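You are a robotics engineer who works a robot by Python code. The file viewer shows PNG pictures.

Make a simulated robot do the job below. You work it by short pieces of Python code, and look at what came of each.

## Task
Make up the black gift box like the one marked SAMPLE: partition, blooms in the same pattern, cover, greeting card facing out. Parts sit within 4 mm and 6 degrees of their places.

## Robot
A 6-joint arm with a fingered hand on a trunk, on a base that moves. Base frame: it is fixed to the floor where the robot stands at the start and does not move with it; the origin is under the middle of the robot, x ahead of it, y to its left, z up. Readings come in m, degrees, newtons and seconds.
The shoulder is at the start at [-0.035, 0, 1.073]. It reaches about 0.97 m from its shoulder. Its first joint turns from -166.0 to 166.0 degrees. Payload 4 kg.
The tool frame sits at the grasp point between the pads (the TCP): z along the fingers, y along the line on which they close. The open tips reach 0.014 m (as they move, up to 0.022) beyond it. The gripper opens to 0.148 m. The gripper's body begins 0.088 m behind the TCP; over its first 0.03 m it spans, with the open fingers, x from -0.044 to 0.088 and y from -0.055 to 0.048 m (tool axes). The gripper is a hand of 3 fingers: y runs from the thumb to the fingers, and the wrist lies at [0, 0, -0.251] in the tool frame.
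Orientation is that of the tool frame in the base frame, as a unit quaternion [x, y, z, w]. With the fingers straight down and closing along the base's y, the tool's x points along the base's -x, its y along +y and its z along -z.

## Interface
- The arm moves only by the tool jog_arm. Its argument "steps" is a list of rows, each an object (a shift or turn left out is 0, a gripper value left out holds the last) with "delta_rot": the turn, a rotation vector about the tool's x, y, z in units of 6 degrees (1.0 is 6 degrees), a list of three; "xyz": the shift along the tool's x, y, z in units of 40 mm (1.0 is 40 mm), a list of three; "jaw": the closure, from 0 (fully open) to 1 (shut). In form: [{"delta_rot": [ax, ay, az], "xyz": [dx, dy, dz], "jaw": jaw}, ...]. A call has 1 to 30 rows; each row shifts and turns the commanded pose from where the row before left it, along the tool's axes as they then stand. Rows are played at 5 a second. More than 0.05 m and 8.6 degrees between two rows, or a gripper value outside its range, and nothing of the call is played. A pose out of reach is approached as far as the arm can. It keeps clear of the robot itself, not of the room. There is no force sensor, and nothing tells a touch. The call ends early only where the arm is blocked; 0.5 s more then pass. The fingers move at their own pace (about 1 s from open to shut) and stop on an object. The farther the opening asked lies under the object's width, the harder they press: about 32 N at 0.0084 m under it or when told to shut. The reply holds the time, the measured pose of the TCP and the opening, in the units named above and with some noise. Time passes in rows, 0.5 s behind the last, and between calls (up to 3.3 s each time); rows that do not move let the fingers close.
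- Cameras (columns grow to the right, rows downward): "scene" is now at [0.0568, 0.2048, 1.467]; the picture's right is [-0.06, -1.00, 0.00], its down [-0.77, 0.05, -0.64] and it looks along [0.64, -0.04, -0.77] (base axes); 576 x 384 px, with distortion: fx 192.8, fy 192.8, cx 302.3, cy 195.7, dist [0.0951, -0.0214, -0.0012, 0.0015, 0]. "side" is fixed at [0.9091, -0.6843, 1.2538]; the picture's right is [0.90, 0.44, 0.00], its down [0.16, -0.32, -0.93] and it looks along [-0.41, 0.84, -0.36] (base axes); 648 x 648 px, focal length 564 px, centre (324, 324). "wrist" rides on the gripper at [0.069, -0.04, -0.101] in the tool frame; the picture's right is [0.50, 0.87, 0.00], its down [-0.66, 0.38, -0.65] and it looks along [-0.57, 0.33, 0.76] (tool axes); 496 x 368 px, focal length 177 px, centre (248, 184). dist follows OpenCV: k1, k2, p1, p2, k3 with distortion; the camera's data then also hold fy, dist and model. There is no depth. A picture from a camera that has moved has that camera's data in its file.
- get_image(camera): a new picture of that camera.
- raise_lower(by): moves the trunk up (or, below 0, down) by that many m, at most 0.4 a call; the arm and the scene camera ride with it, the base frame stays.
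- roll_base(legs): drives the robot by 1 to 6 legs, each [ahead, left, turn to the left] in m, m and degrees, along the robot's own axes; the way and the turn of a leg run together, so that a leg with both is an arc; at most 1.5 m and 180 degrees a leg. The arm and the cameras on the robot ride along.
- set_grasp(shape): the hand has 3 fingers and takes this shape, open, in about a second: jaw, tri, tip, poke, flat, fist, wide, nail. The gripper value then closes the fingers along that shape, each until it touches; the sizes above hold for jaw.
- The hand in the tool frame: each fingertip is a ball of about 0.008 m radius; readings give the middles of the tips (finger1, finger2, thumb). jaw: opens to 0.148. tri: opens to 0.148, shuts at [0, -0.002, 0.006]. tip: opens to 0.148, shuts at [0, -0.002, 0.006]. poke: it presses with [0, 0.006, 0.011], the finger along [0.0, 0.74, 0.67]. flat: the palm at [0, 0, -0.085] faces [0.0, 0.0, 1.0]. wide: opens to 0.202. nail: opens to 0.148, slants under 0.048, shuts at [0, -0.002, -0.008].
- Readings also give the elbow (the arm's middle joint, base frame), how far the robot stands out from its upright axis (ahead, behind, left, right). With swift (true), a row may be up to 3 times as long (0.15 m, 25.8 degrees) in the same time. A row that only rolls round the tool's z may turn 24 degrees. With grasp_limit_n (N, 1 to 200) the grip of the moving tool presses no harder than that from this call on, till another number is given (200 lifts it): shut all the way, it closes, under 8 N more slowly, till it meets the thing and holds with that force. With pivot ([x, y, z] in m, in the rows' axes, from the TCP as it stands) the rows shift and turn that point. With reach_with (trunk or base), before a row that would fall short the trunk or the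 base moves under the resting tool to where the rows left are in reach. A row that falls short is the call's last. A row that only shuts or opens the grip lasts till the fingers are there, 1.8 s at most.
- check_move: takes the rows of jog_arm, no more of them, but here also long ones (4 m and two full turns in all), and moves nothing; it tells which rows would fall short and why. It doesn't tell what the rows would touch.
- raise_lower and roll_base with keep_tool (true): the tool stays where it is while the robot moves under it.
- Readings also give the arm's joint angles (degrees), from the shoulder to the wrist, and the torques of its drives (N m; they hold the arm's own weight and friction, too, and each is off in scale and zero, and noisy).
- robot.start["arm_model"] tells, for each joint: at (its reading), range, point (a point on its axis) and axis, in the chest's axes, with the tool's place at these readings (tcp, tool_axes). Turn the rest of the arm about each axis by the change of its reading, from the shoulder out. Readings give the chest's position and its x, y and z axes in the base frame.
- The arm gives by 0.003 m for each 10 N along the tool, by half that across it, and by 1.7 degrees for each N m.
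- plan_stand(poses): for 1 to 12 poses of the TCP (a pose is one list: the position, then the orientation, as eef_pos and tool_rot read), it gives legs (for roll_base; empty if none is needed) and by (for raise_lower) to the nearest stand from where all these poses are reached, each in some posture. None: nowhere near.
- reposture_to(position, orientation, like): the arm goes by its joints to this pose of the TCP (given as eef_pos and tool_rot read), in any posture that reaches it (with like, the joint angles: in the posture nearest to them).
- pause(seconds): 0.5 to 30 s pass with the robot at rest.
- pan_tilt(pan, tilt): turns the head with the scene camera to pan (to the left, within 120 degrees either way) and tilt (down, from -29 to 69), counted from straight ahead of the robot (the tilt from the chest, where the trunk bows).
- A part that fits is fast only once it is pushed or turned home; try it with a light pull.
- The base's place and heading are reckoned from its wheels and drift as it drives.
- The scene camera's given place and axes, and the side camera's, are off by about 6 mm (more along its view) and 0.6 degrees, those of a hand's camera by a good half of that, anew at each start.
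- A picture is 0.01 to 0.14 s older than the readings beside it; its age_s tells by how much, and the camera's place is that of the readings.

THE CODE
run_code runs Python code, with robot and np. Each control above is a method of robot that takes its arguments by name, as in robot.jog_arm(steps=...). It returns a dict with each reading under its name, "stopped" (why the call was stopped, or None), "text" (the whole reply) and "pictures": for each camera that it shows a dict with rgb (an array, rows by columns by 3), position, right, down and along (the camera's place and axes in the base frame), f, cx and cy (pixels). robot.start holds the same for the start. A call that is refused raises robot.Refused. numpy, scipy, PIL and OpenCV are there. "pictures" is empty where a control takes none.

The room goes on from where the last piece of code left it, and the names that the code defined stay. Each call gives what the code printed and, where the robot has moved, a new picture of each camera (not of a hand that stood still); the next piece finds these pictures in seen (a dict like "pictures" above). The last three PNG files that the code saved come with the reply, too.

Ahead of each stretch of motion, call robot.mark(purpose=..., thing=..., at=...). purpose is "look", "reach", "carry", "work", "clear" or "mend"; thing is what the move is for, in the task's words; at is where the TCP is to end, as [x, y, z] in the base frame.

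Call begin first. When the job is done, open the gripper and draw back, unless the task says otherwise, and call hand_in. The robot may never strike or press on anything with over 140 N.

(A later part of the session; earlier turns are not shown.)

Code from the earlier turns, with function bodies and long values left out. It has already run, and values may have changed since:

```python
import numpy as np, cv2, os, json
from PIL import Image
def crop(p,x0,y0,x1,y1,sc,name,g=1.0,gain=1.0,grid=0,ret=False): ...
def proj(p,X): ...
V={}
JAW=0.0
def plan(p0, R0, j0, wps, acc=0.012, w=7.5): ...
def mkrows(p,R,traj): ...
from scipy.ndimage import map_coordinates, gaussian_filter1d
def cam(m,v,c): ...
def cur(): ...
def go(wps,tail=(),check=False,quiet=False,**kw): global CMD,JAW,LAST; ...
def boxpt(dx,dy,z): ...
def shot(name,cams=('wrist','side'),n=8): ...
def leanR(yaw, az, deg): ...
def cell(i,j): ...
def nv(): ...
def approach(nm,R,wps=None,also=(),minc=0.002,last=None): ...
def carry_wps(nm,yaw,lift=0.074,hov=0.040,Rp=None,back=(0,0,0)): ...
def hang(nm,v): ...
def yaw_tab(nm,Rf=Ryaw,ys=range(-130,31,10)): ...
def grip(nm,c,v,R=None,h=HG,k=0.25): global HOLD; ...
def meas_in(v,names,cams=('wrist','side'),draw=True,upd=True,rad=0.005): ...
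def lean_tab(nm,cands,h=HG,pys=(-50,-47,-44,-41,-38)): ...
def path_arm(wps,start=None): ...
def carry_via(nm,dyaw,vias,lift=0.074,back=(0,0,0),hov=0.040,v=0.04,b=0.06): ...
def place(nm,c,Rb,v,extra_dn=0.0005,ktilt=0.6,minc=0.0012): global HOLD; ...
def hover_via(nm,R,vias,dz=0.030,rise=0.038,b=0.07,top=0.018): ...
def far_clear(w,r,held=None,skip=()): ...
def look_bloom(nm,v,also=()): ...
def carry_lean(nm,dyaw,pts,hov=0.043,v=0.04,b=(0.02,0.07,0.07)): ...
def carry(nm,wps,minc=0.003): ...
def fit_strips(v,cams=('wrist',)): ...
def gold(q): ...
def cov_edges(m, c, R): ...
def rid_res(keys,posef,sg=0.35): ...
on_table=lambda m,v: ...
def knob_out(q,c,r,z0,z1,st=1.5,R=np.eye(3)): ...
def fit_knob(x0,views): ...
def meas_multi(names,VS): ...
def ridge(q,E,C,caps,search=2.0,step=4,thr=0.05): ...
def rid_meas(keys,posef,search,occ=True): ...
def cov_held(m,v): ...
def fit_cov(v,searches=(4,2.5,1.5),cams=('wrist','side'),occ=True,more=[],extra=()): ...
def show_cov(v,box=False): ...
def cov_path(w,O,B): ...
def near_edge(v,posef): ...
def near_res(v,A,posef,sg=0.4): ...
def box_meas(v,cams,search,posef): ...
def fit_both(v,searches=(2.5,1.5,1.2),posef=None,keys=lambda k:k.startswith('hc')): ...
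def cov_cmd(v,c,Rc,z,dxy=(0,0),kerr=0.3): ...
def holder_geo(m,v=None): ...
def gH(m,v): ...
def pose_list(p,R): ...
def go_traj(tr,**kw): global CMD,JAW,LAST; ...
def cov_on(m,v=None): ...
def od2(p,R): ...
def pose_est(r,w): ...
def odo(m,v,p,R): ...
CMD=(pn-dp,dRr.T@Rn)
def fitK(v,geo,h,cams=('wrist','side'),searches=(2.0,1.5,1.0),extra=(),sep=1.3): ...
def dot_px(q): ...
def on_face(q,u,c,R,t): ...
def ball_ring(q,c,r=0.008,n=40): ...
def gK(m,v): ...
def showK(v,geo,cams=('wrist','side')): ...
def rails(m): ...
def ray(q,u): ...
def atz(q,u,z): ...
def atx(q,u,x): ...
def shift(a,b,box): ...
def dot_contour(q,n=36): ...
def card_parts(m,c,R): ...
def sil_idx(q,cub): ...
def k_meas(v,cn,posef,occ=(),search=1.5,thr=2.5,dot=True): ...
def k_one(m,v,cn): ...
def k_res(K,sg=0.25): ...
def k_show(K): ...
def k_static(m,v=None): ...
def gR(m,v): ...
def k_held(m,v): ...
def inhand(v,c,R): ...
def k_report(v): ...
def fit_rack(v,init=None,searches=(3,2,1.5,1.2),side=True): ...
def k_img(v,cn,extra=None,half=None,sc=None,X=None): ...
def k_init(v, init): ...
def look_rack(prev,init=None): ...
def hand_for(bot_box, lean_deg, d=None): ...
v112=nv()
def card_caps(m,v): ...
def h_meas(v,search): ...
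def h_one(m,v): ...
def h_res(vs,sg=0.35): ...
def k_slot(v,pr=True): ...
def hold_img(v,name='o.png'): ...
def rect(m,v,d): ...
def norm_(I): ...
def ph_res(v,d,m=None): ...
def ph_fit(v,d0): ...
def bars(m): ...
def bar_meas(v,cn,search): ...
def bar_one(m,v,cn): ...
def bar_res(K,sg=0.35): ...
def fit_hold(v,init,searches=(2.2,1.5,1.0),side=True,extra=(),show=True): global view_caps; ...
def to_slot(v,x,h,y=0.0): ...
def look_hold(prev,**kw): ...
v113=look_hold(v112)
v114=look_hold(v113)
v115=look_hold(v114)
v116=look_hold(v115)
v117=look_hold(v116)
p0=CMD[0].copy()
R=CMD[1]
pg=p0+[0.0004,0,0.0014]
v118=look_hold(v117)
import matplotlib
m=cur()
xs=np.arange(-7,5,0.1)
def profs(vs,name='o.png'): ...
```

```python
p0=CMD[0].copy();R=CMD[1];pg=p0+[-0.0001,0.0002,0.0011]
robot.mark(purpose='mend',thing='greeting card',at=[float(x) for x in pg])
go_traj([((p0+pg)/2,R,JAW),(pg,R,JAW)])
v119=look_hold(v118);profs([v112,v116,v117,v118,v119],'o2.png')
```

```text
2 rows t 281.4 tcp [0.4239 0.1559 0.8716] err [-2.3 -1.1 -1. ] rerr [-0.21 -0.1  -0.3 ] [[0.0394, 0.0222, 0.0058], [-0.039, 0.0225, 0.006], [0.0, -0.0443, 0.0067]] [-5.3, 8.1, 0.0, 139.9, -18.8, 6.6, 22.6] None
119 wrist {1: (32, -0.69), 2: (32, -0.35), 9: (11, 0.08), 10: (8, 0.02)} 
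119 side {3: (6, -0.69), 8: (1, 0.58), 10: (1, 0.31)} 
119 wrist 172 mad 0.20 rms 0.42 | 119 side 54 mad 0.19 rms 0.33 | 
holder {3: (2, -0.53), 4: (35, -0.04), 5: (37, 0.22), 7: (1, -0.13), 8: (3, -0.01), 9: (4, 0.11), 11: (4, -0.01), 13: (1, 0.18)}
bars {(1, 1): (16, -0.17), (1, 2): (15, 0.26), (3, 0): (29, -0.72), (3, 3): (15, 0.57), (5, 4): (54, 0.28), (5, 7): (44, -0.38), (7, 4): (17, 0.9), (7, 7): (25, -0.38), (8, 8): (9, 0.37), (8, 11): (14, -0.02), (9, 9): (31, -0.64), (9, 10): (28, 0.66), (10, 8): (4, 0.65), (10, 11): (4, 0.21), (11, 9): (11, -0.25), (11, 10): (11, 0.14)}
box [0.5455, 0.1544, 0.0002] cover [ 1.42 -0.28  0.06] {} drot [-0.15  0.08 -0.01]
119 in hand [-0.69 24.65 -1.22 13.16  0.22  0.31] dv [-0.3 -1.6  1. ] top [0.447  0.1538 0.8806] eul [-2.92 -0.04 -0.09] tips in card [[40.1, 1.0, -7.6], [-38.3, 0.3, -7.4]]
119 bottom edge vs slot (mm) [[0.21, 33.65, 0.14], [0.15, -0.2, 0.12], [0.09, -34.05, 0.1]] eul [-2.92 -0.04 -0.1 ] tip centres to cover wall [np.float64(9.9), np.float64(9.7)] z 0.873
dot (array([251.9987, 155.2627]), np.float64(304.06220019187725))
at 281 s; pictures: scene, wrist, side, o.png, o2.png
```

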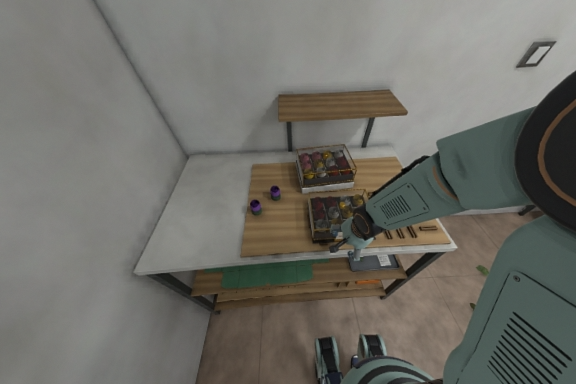

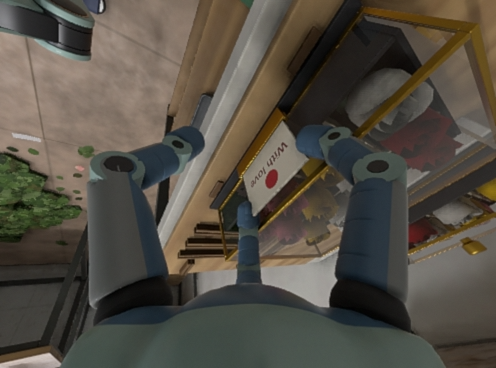

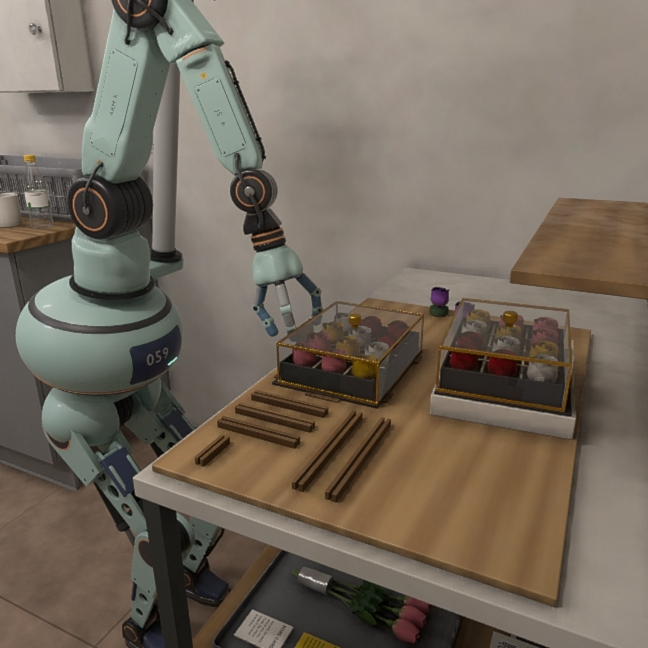

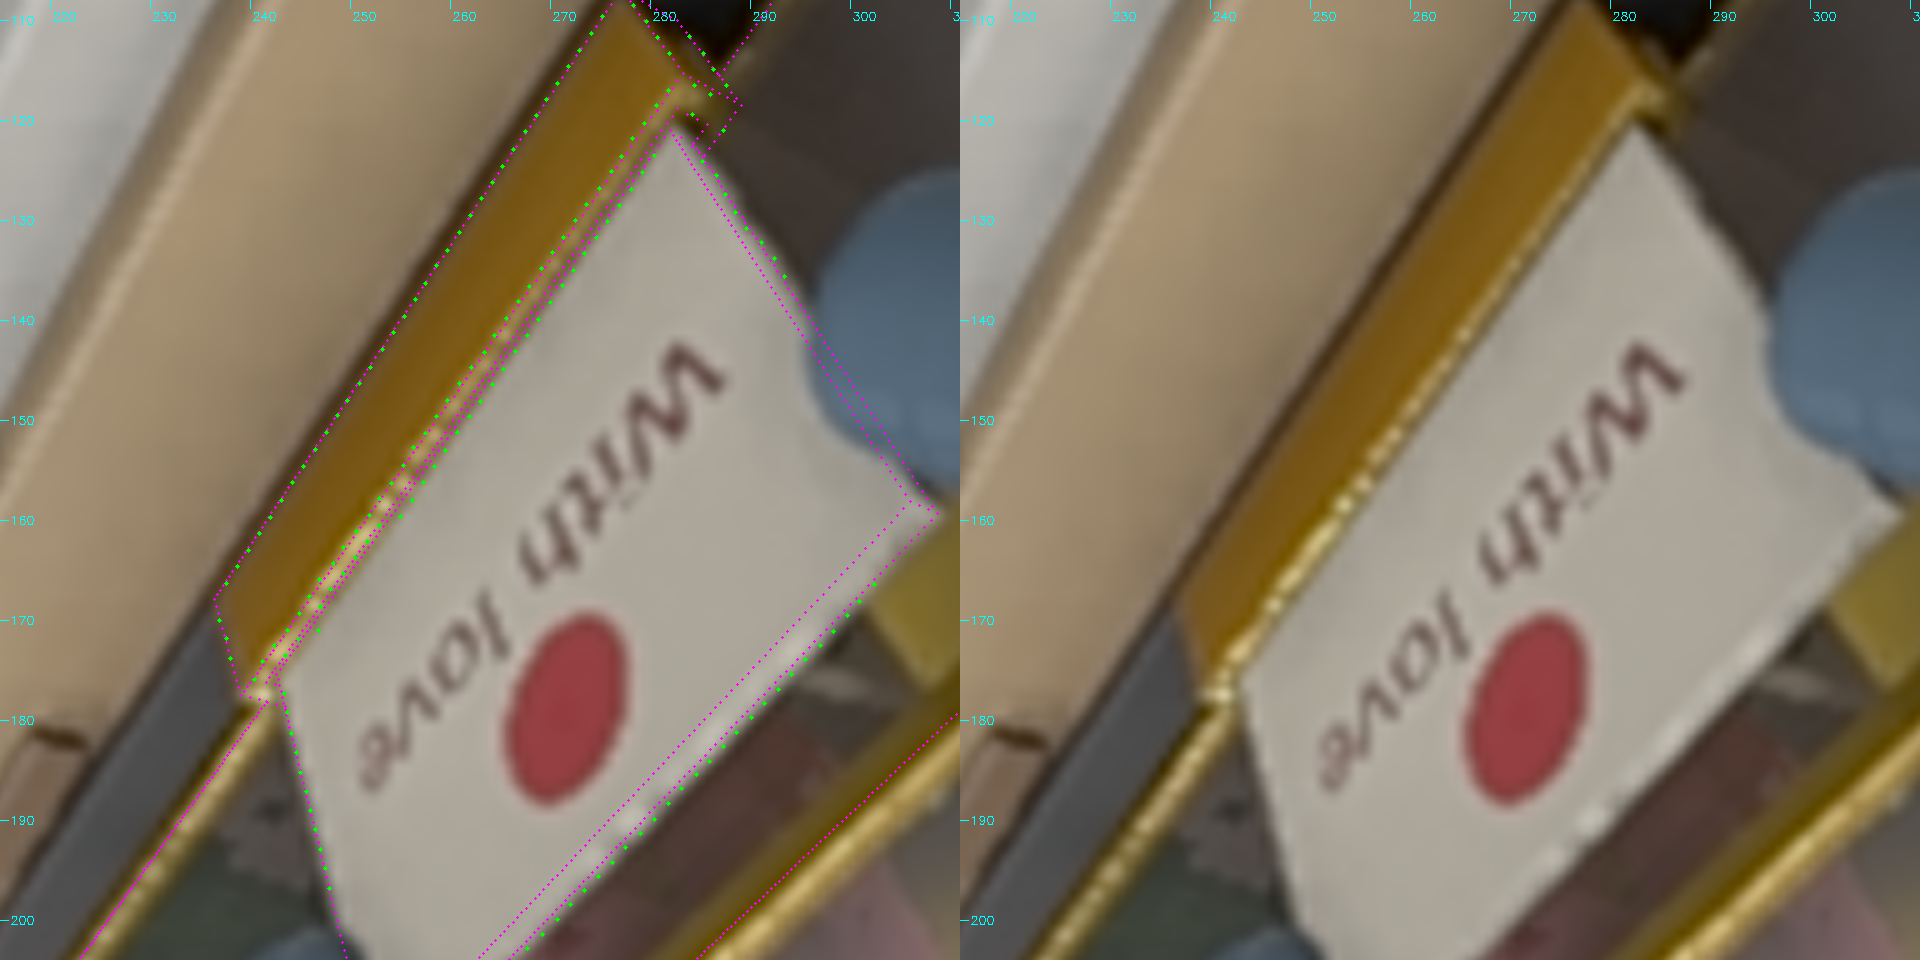

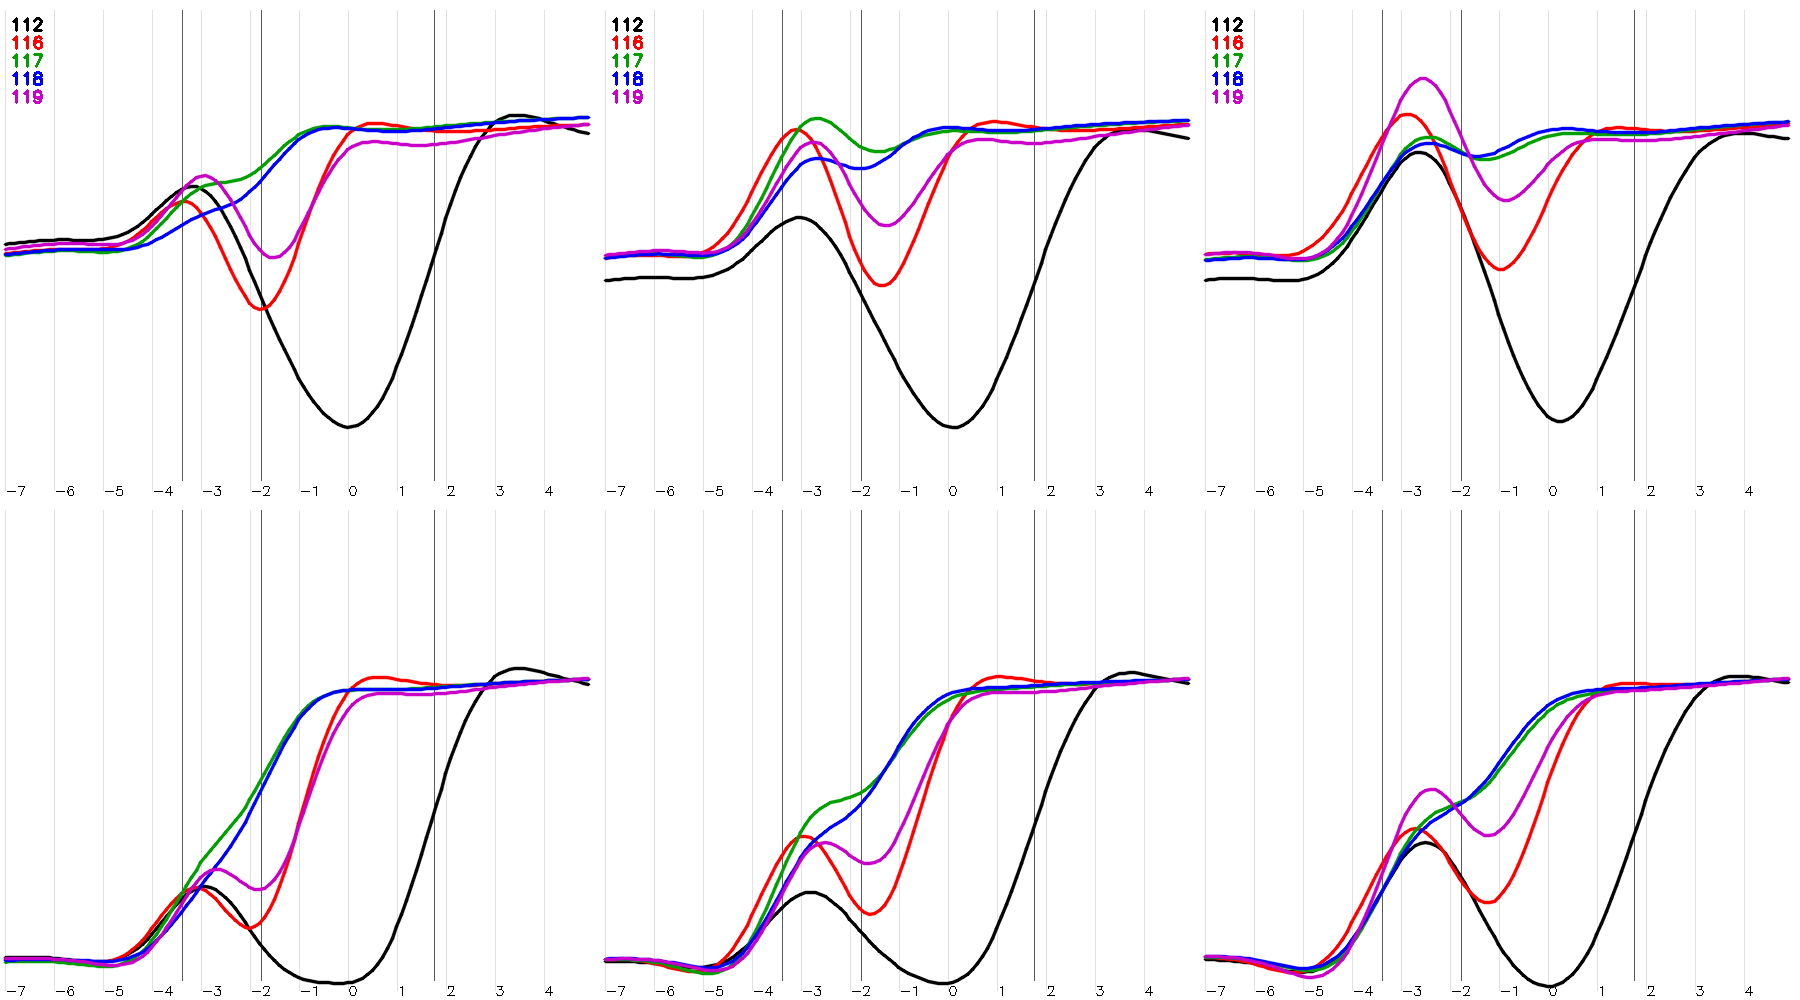

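```python
p0=CMD[0].copy();R=CMD[1];pg=p0+[-0.0002,0,-0.0042]
robot.mark(purpose='carry',thing='greeting card',at=[float(x) for x in pg])
go_traj([(p0+[0,0,-0.0008],R,JAW),(p0+[0,0,-0.0018],R,JAW),(p0+[-0.0001,0,-0.003],R,JAW),(pg,R,JAW)])
v120=look_hold(v119)
```

```text
4 rows t 282.5 tcp [0.4238 0.1548 0.8677] err [-2.1 -2.2 -0.7] rerr [-0.21 -0.06 -0.19] [[0.0385, 0.0231, 0.0063], [-0.039, 0.0225, 0.006], [0.0, -0.0443, 0.0067]] [-5.1, 8.7, 0.0, 140.1, -20.7, 5.8, 24.3] None
120 wrist {1: (31, -0.47), 9: (10, -0.03), 10: (8, -0.26)} 
120 side {10: (1, 0.41)} 
120 wrist 161 mad 0.35 rms 0.45 | 120 side 54 mad 0.18 rms 0.32 | 
holder {3: (2, -0.7), 4: (36, 0.06), 5: (37, 0.12), 7: (1, 0.04), 8: (4, 0.04), 9: (4, 0.15), 11: (3, -0.24), 13: (1, -0.24)}
bars {(1, 1): (16, -0.2), (1, 2): (17, 0.23), (3, 0): (20, -0.27), (5, 4): (61, 0.09), (5, 7): (25, -0.08), (7, 4): (18, 0.87), (7, 7): (27, -0.3), (8, 8): (9, 0.26), (8, 11): (14, -0.09), (9, 9): (32, -0.46), (9, 10): (24, 0.81), (10, 8): (5, 0.54), (10, 11): (2, 0.19), (11, 9): (11, -0.35), (11, 10): (9, 0.17)}
box [0.5454, 0.1545, 0.0006] cover [ 1.34 -0.34  0.09] {} drot [-0.13  0.14 -0.04]
120 in hand [-0.61 24.93 -1.51 13.12  0.3   0.34] dv [-0.9 -1.2  0.9] top [0.4465 0.1531 0.8769] eul [-2.87 -0.13 -0.03] tips in card [[39.1, 0.2, -8.2], [-38.4, 0.5, -7.6]]
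120 bottom edge vs slot (mm) [[-0.19, 33.03, -3.45], [-0.22, -0.82, -3.53], [-0.26, -34.67, -3.61]] eul [-2.87 -0.13 -0.06] tip centres to cover wall [np.float64(10.4), np.float64(10.1)] z 0.869
dot (array([254.3321, 156.755 ]), np.float64(333.9180669144982))
at 283 s; pictures: scene, wrist, side, o.png
```

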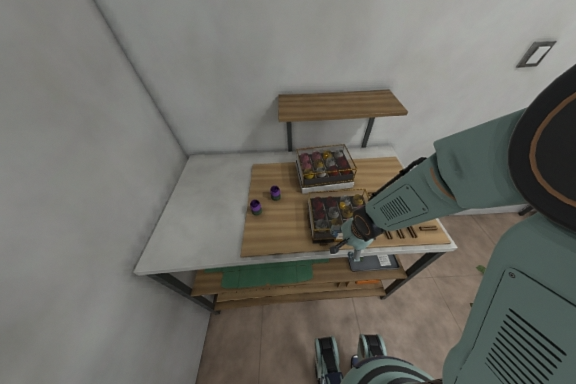

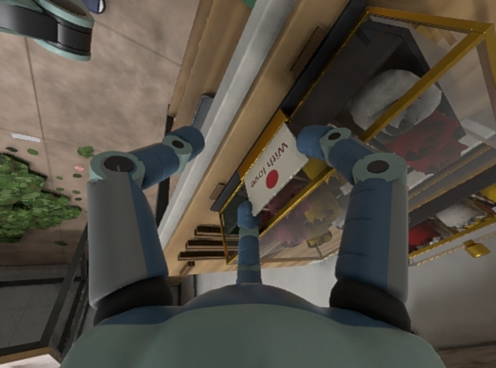

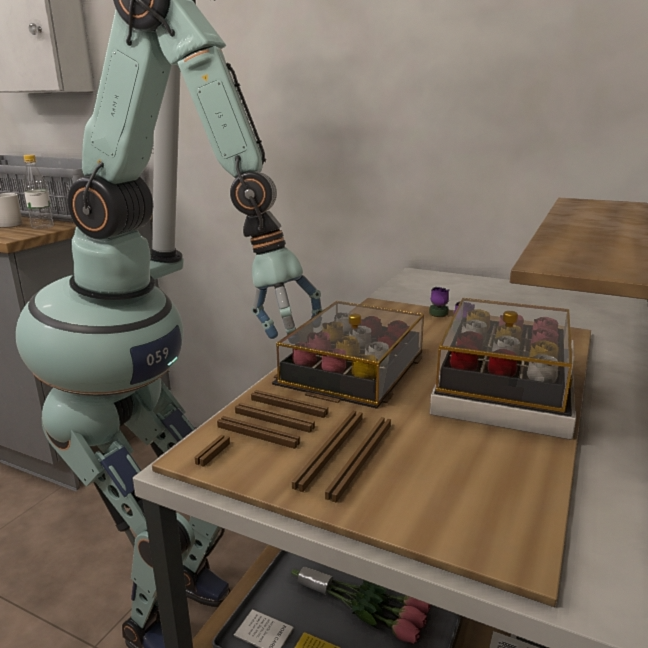

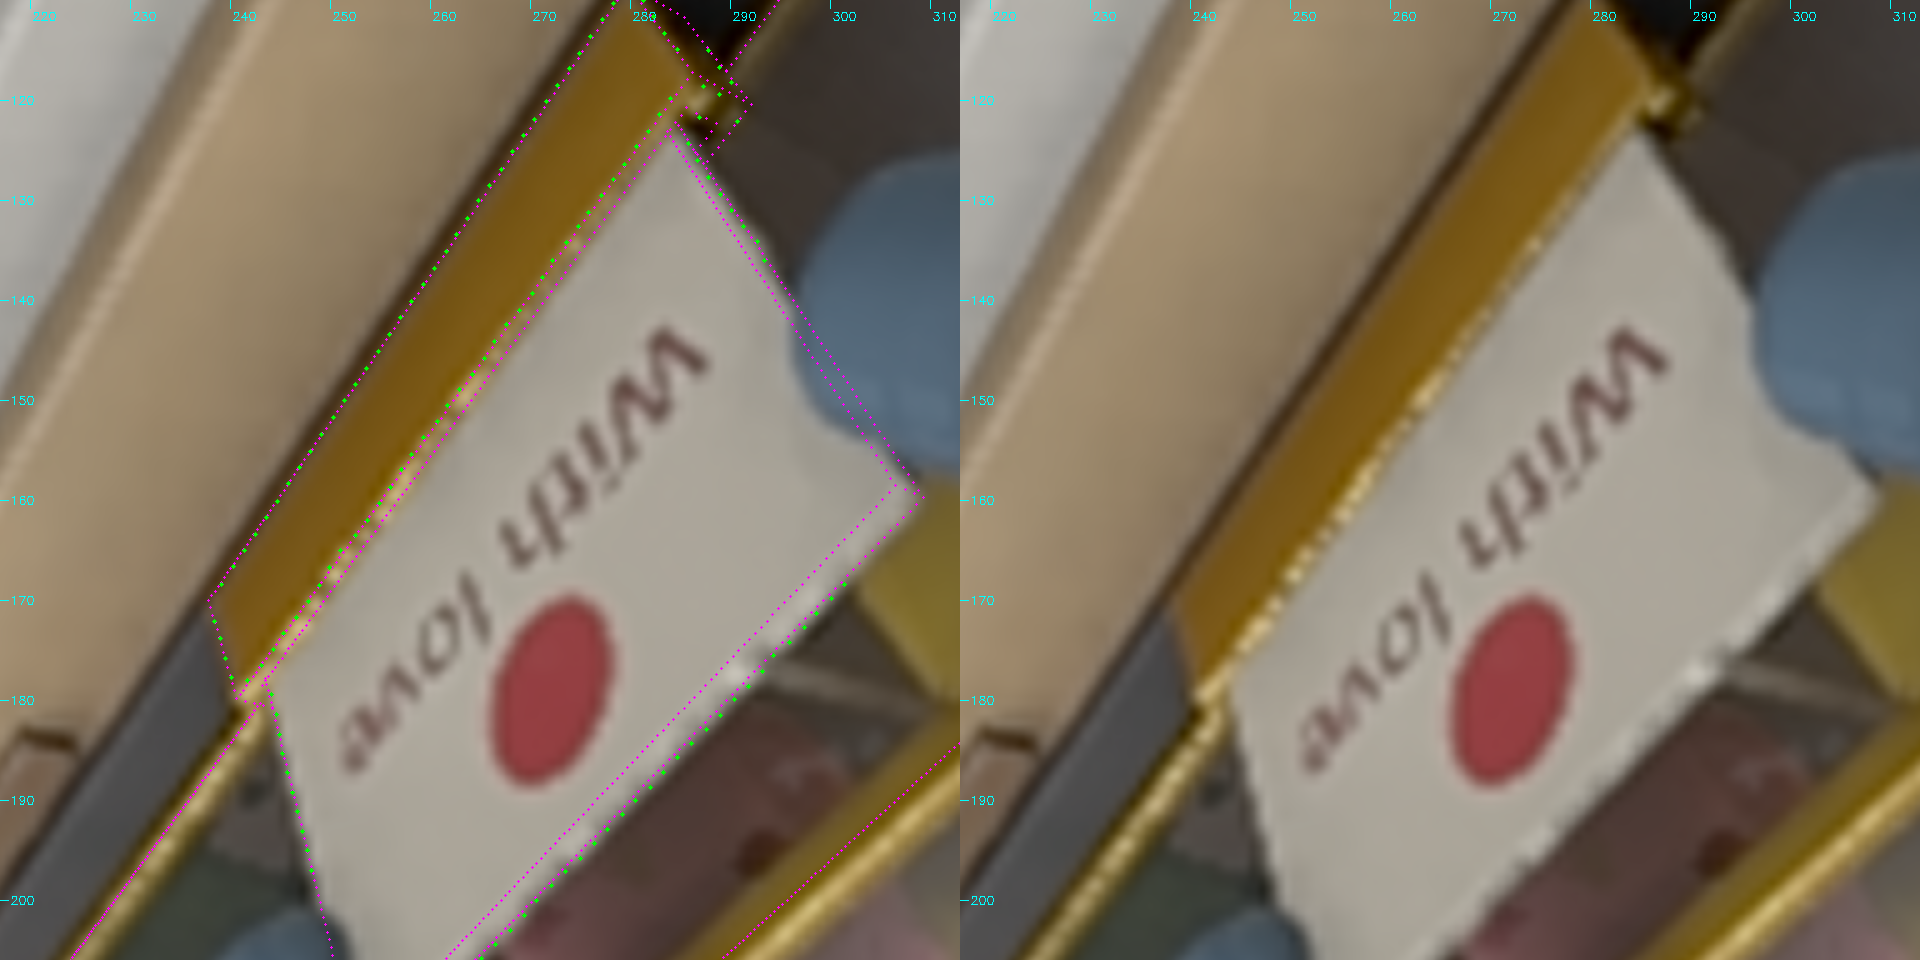

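```python
pg=CMD[0]+[0.0006,0.0007,-0.0116]
robot.mark(purpose='carry',thing='greeting card',at=[float(x) for x in pg])
go([dict(p=pg,v=0.0024)])
v121=look_hold(v120)
for a,b in[(v115,v120),(v120,v121)]:
    A,B=V[a]['side'],V[b]['side'];print(a,b,'cover corner',shift(A,B,(368,350,388,372)),'far corner',shift(A,B,(412,306,430,324)),'box',shift(A,B,(362,390,394,410)))
```

```text
6 rows t 284.4 tcp [0.4244 0.1548 0.856 ] err [-2.2 -2.9 -0.9] rerr [-0.2  -0.06 -0.27] jaw 0.5 w 0.0739 [[0.0392, 0.0217, 0.006], [-0.039, 0.0225, 0.006], [0.0, -0.0443, 0.0067]] q [-5.1, 10.7, 0.0, 140.2, -32.2, 3.9, 36.0] tq [-0.39, -12.15, -0.05, -5.26, -0.04, -1.02, -0.06]
121 wrist {1: (32, -0.63), 9: (6, 0.03), 10: (3, -0.41)} 
121 side {1: (6, 0.1)} 
121 wrist 154 mad 0.23 rms 0.43 | 121 side 58 mad 0.13 rms 0.32 | 
holder {3: (1, -0.03), 4: (37, 0.2), 5: (38, 0.17), 7: (1, -0.32), 8: (4, 0.15), 9: (3, 0.16), 11: (5, 0.06), 13: (1, 0.15)}
bars {(1, 1): (15, -0.36), (1, 2): (16, 0.34), (5, 4): (41, 0.61), (5, 7): (58, -0.45), (7, 4): (5, 0.87), (7, 7): (24, 0.07), (8, 8): (10, 0.34), (8, 11): (13, -0.1), (9, 9): (18, -0.87), (9, 10): (33, 0.47), (10, 8): (1, 0.08), (11, 9): (6, -0.21), (11, 10): (4, 0.4)}
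box [0.5455, 0.1545, 0.0002] cover [ 1.58 -0.02  0.01] {} drot [-0.22  0.07  0.01]
121 in hand [-0.48 24.64 -1.53 12.23  0.13  0.3 ] dv [-1.  -0.9  1. ] top [0.4467 0.1536 0.8652] eul [-3.84  0.12 -0.05] tips in card [[39.6, 1.5, -8.1], [-38.5, 0.3, -7.7]]
121 bottom edge vs slot (mm) [[0.84, 33.29, -15.29], [0.8, -0.56, -15.22], [0.77, -34.41, -15.15]] eul [-3.84  0.12 -0.06] tip centres to cover wall [np.float64(10.1), np.float64(9.8)] z 0.8573
dot (array([260.507 , 160.0886]), np.float64(433.225035161744))
115 120 cover corner [ 0. -0.] far corner [0.01 0.01] box [0. 0.]
120 121 cover corner [0.03 0.01] far corner [0.01 0.03] box [0. 0.]
at 285 s; pictures: scene, wrist, side, o.png
```

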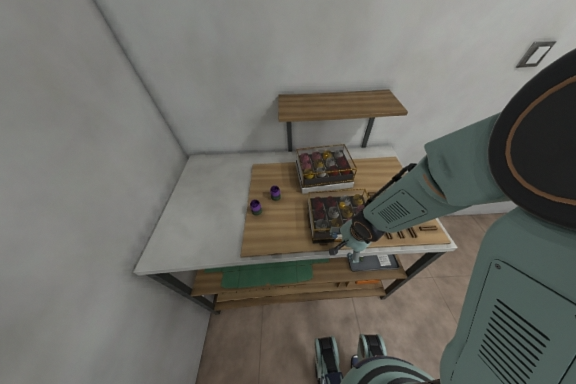

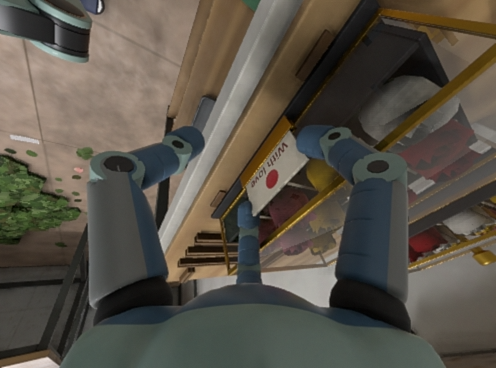

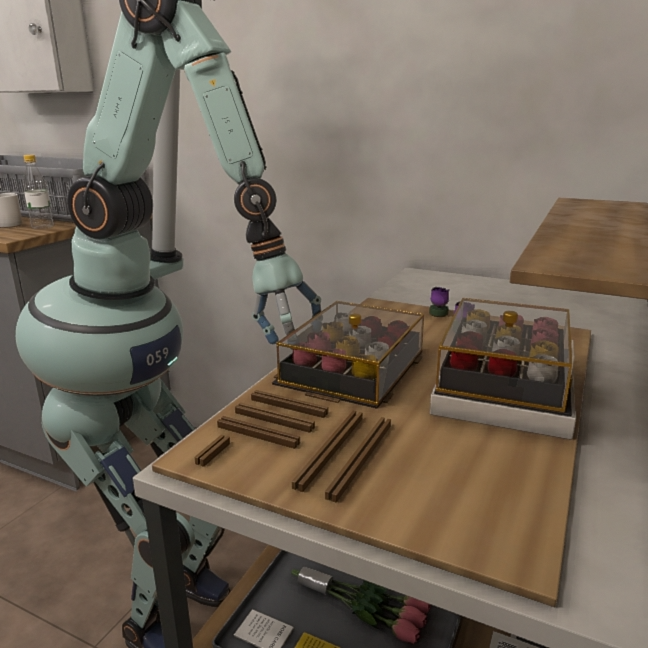

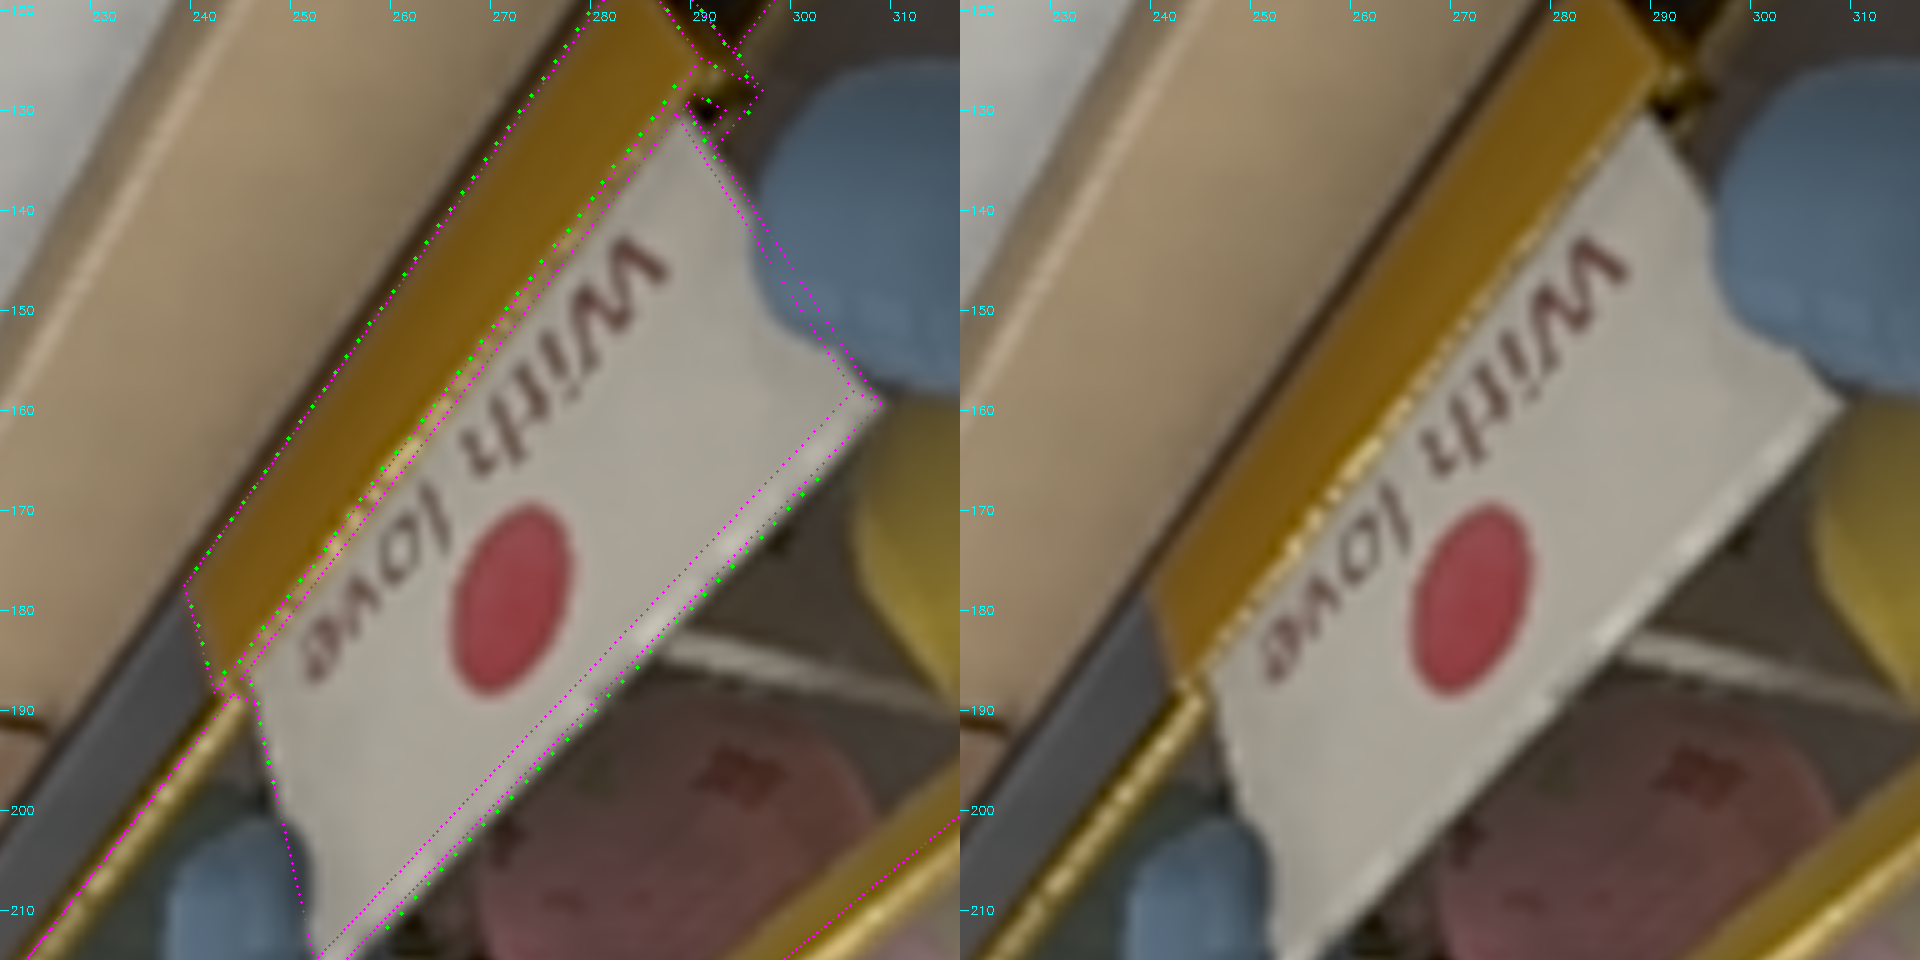

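```python
pg=CMD[0]+[-0.0003,0,0]
robot.mark(purpose='clear',thing='greeting card',at=[float(x) for x in pg])
go_traj([(pg,CMD[1],0.468)])
v122=look_hold(v121)
for a,b in[(v121,v122)]:
    A,B=V[a]['side'],V[b]['side'];print(a,b,'cover corner',shift(A,B,(368,350,388,372)),'far corner',shift(A,B,(412,306,430,324)),'box',shift(A,B,(362,390,394,410)))
```

```text
1 rows t 285.4 tcp [0.4245 0.1549 0.8556] err [-1.8 -2.8 -1.3] rerr [-0.13  0.01 -0.35] [[0.0398, 0.0233, 0.0057], [-0.0384, 0.0239, 0.006], [0.0, -0.0475, 0.0065]] [-5.1, 10.8, 0.0, 140.1, -32.1, 3.9, 35.9] None
122 wrist {1: (32, -0.69), 9: (6, 0.04), 10: (4, -0.38)} 
122 side {1: (6, -0.03)} 
122 wrist 165 mad 0.24 rms 0.41 | 122 side 57 mad 0.14 rms 0.32 | 
holder {3: (1, -0.41), 4: (37, 0.19), 5: (36, 0.12), 7: (1, -0.63), 8: (4, 0.14), 9: (5, 0.2), 11: (5, -0.05), 13: (1, 0.2)}
bars {(1, 1): (14, -0.27), (1, 2): (15, 0.33), (5, 4): (36, 0.65), (5, 7): (61, -0.36), (7, 4): (4, 1.04), (7, 7): (24, -0.0), (8, 8): (8, 0.26), (8, 11): (16, -0.08), (9, 9): (19, -0.98), (9, 10): (37, 0.49), (10, 11): (1, -0.78), (11, 9): (6, -0.09), (11, 10): (5, 0.29)}
box [0.5457, 0.1544, 0.0006] cover [ 1.64  0.21 -0.03] {} drot [-0.24  0.06  0.03]
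122 in hand [-0.09 25.26 -1.42 12.02 -0.27  0.19] dv [-1.4 -0.9  1. ] top [0.447  0.154  0.8649] eul [-3.98  0.47 -0.06] tips in card [[39.9, 0.6, -7.2], [-38.3, -0.4, -7.7]]
122 bottom edge vs slot (mm) [[1.05, 33.42, -15.79], [0.99, -0.43, -15.51], [0.94, -34.28, -15.23]] eul [-3.98  0.47 -0.09] tip centres to cover wall [np.float64(10.7), np.float64(10.5)] z 0.857
dot (array([261.3268, 160.1128]), np.float64(438.55442077618903))
121 122 cover corner [0.05 0.04] far corner [0. 0.] box [ 0.03 -0.  ]
at 285 s; pictures: scene, wrist, side, o.png
```

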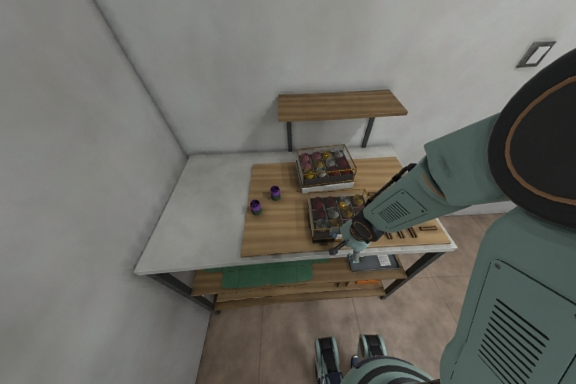

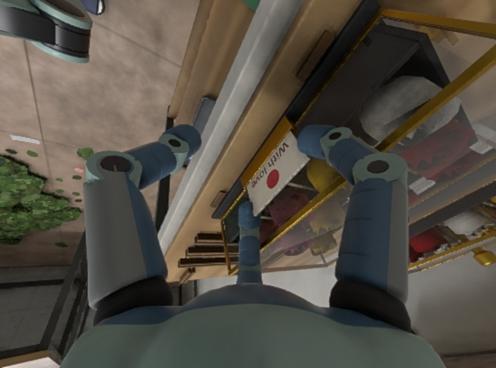

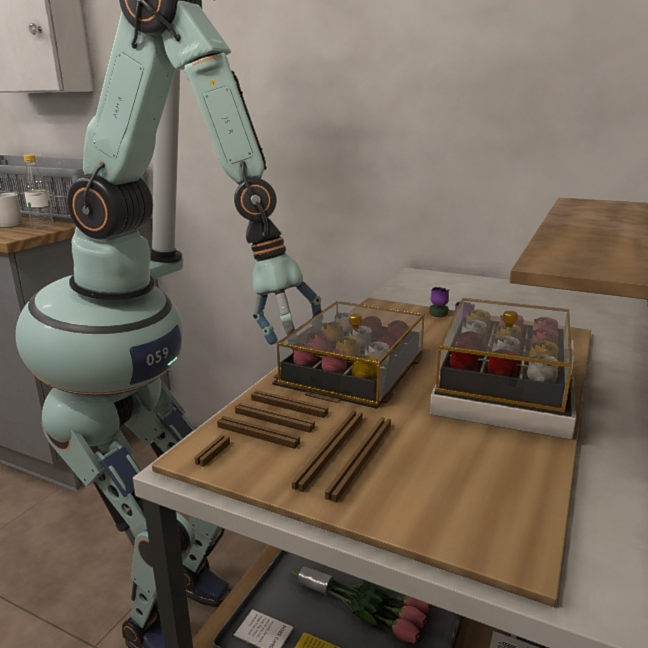

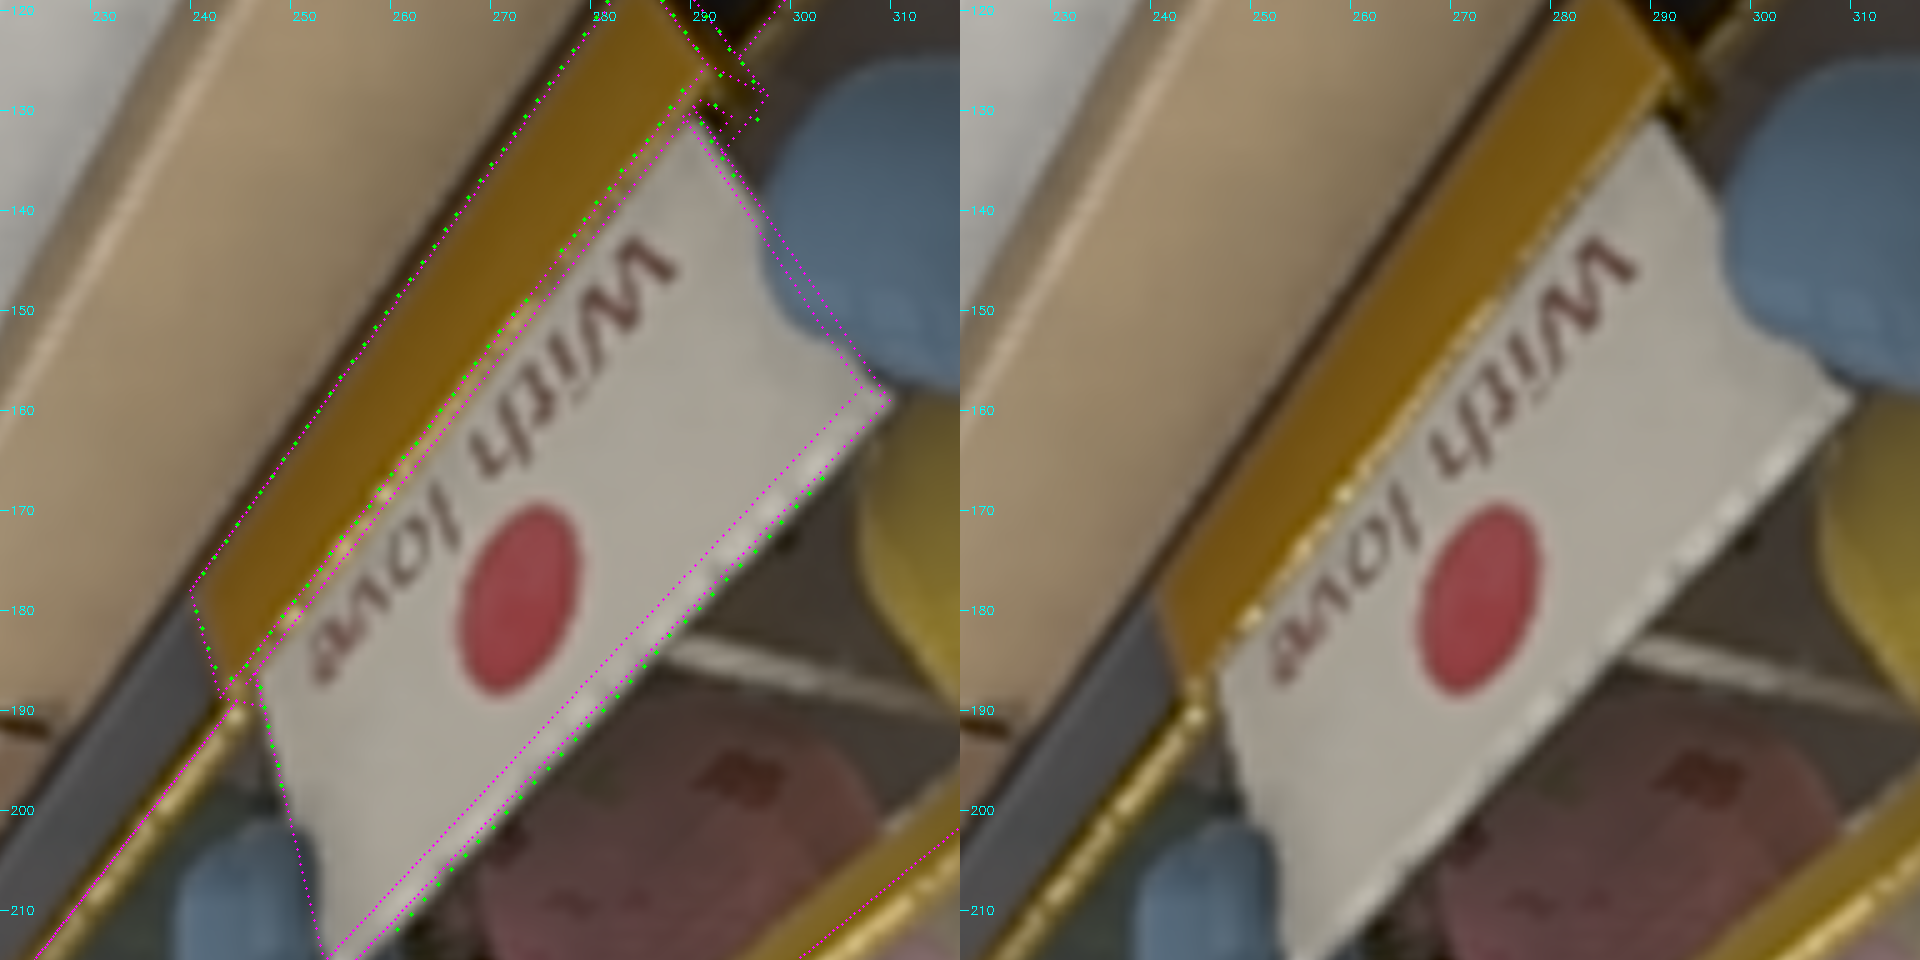

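```python
p0=CMD[0].copy();R=CMD[1]
pe=np.array([0.395,p0[1],0.935]);Re=leanR(-89.8,180.2,10)
tr=[(p0+[-0.0010,0,0],R,0.468),(p0+[-0.0021,0,0],R,0.44),(p0+[-0.0034,0,0.0003],R,0.41),(p0+[-0.0052,0,0.001],R,0.38),(p0+[-0.008,0,0.004],R,0.35)]
tr+=plan(tr[-1][0],R,0.35,[dict(p=p0+[-0.020,0,0.028],jaw=0.28,v=0.014,b=0.012),dict(p=pe,R=Re,jaw=0.0,v=0.025)])
for p,R_,j in tr:
    r=0.082-0.074*j;f=p+R_@[r*0.866,r*0.5,0.006]+[-0.003,0,0];print(np.round(p,4),round(j,2),'tip to cover wall %.1f'%((0.4562+0.001-f[0])*1e3),'z %.3f'%f[2])
print(robot.check_move(steps=mkrows(*CMD,tr))['text'])
```

```text
[0.4253 0.1577 0.8568] 0.47 tip to cover wall 10.8 z 0.858
[0.4242 0.1577 0.8568] 0.44 tip to cover wall 11.0 z 0.858
[0.4229 0.1577 0.8571] 0.41 tip to cover wall 11.2 z 0.859
[0.4211 0.1577 0.8578] 0.38 tip to cover wall 12.0 z 0.860
[0.4183 0.1577 0.8608] 0.35 tip to cover wall 13.7 z 0.863
[0.4158 0.1577 0.8658] 0.34 tip to cover wall 15.7 z 0.868
[0.4099 0.1577 0.8777] 0.3 tip to cover wall 20.3 z 0.880
[0.405  0.1577 0.8913] 0.24 tip to cover wall 23.2 z 0.894
[0.3999 0.1577 0.9132] 0.12 tip to cover wall 23.7 z 0.915
[0.3962 0.1577 0.9295] 0.03 tip to cover wall 24.0 z 0.931
[0.395  0.1577 0.935 ] 0.0 tip to cover wall 24.0 z 0.936
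every row is in reach
fingertips at the last pose, as now bent (base frame): [[0.42, 0.197, 0.932], [0.42, 0.118, 0.932], [0.351, 0.156, 0.919]]
at 285 s; pictures: scene, wrist, side
```

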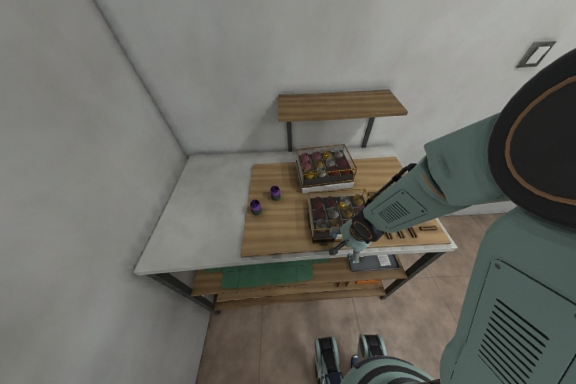

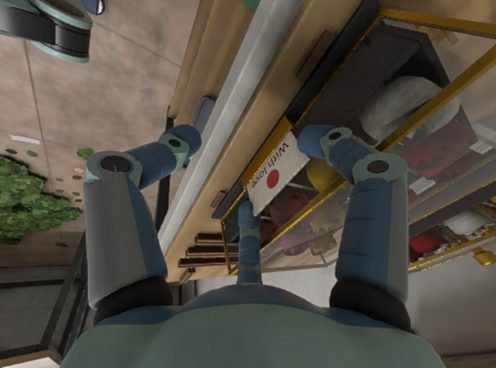

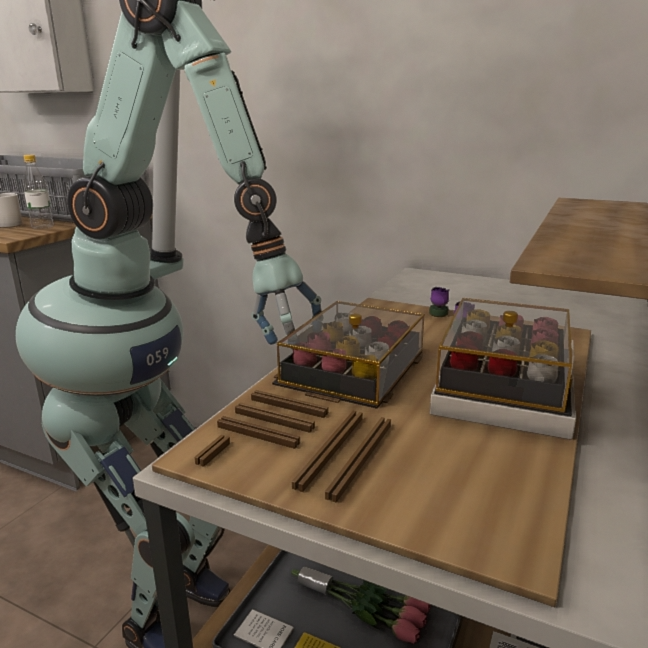

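```python
pe=np.array([0.385,p0[1],0.97])
tr=tr[:5]+plan(tr[4][0],R,0.35,[dict(p=p0+[-0.020,0,0.028],jaw=0.28,v=0.014,b=0.012),dict(p=pe,R=Re,jaw=0.0,v=0.028)])
txt=robot.check_move(steps=mkrows(*CMD,tr))['text'];print(txt);assert 'every row is in reach' in txt
robot.mark(purpose='clear',thing='greeting card',at=[float(x) for x in pe])
go_traj(tr)
v123=nv();shot(v123,('wrist','side','scene'),n=16)
for a,b in[(v122,v123),(v112,v123)]:
    A,B=V[a]['side'],V[b]['side'];print(a,b,'cover corner',shift(A,B,(368,350,388,372)),'far corner',shift(A,B,(412,306,430,324)),'box',shift(A,B,(362,390,394,410)))
q=V[v123]['wrist'];Image.fromarray(np.clip(cv2.resize(q['rgb'],None,fx=3,fy=3,interpolation=cv2.INTER_CUBIC),0,255).astype(np.uint8)).save('w.png')
crop(V[v123]['side'],255,275,600,445,5,'s.png',g=0.75)
crop(V[v123]['scene'],235,135,420,260,9,'c.png',g=0.75)
```

```text
every row is in reach
fingertips at the last pose, as now bent (base frame): [[0.41, 0.197, 0.966], [0.41, 0.118, 0.967], [0.341, 0.157, 0.954]]
13 rows t 288.5 tcp [0.3818 0.1564 0.9685] err [-3.2 -1.3 -1.5] rerr [-0.01 -0.47 -0.12] [[0.0711, 0.0405, 0.0058], [-0.0712, 0.041, 0.006], [-0.0005, -0.0821, 0.0063]] [-6.1, -9.4, 0.0, 137.8, -3.8, 31.6, 8.3] None
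122 123 cover corner [-0.05 -0.1 ] far corner [-0.01  0.01] box [-0.06 -0.01]
112 123 cover corner [0.   0.05] far corner [0.01 0.11] box [0.07 0.04]
at 289 s; pictures: scene, wrist, side, w.png, s.png, c.png
```

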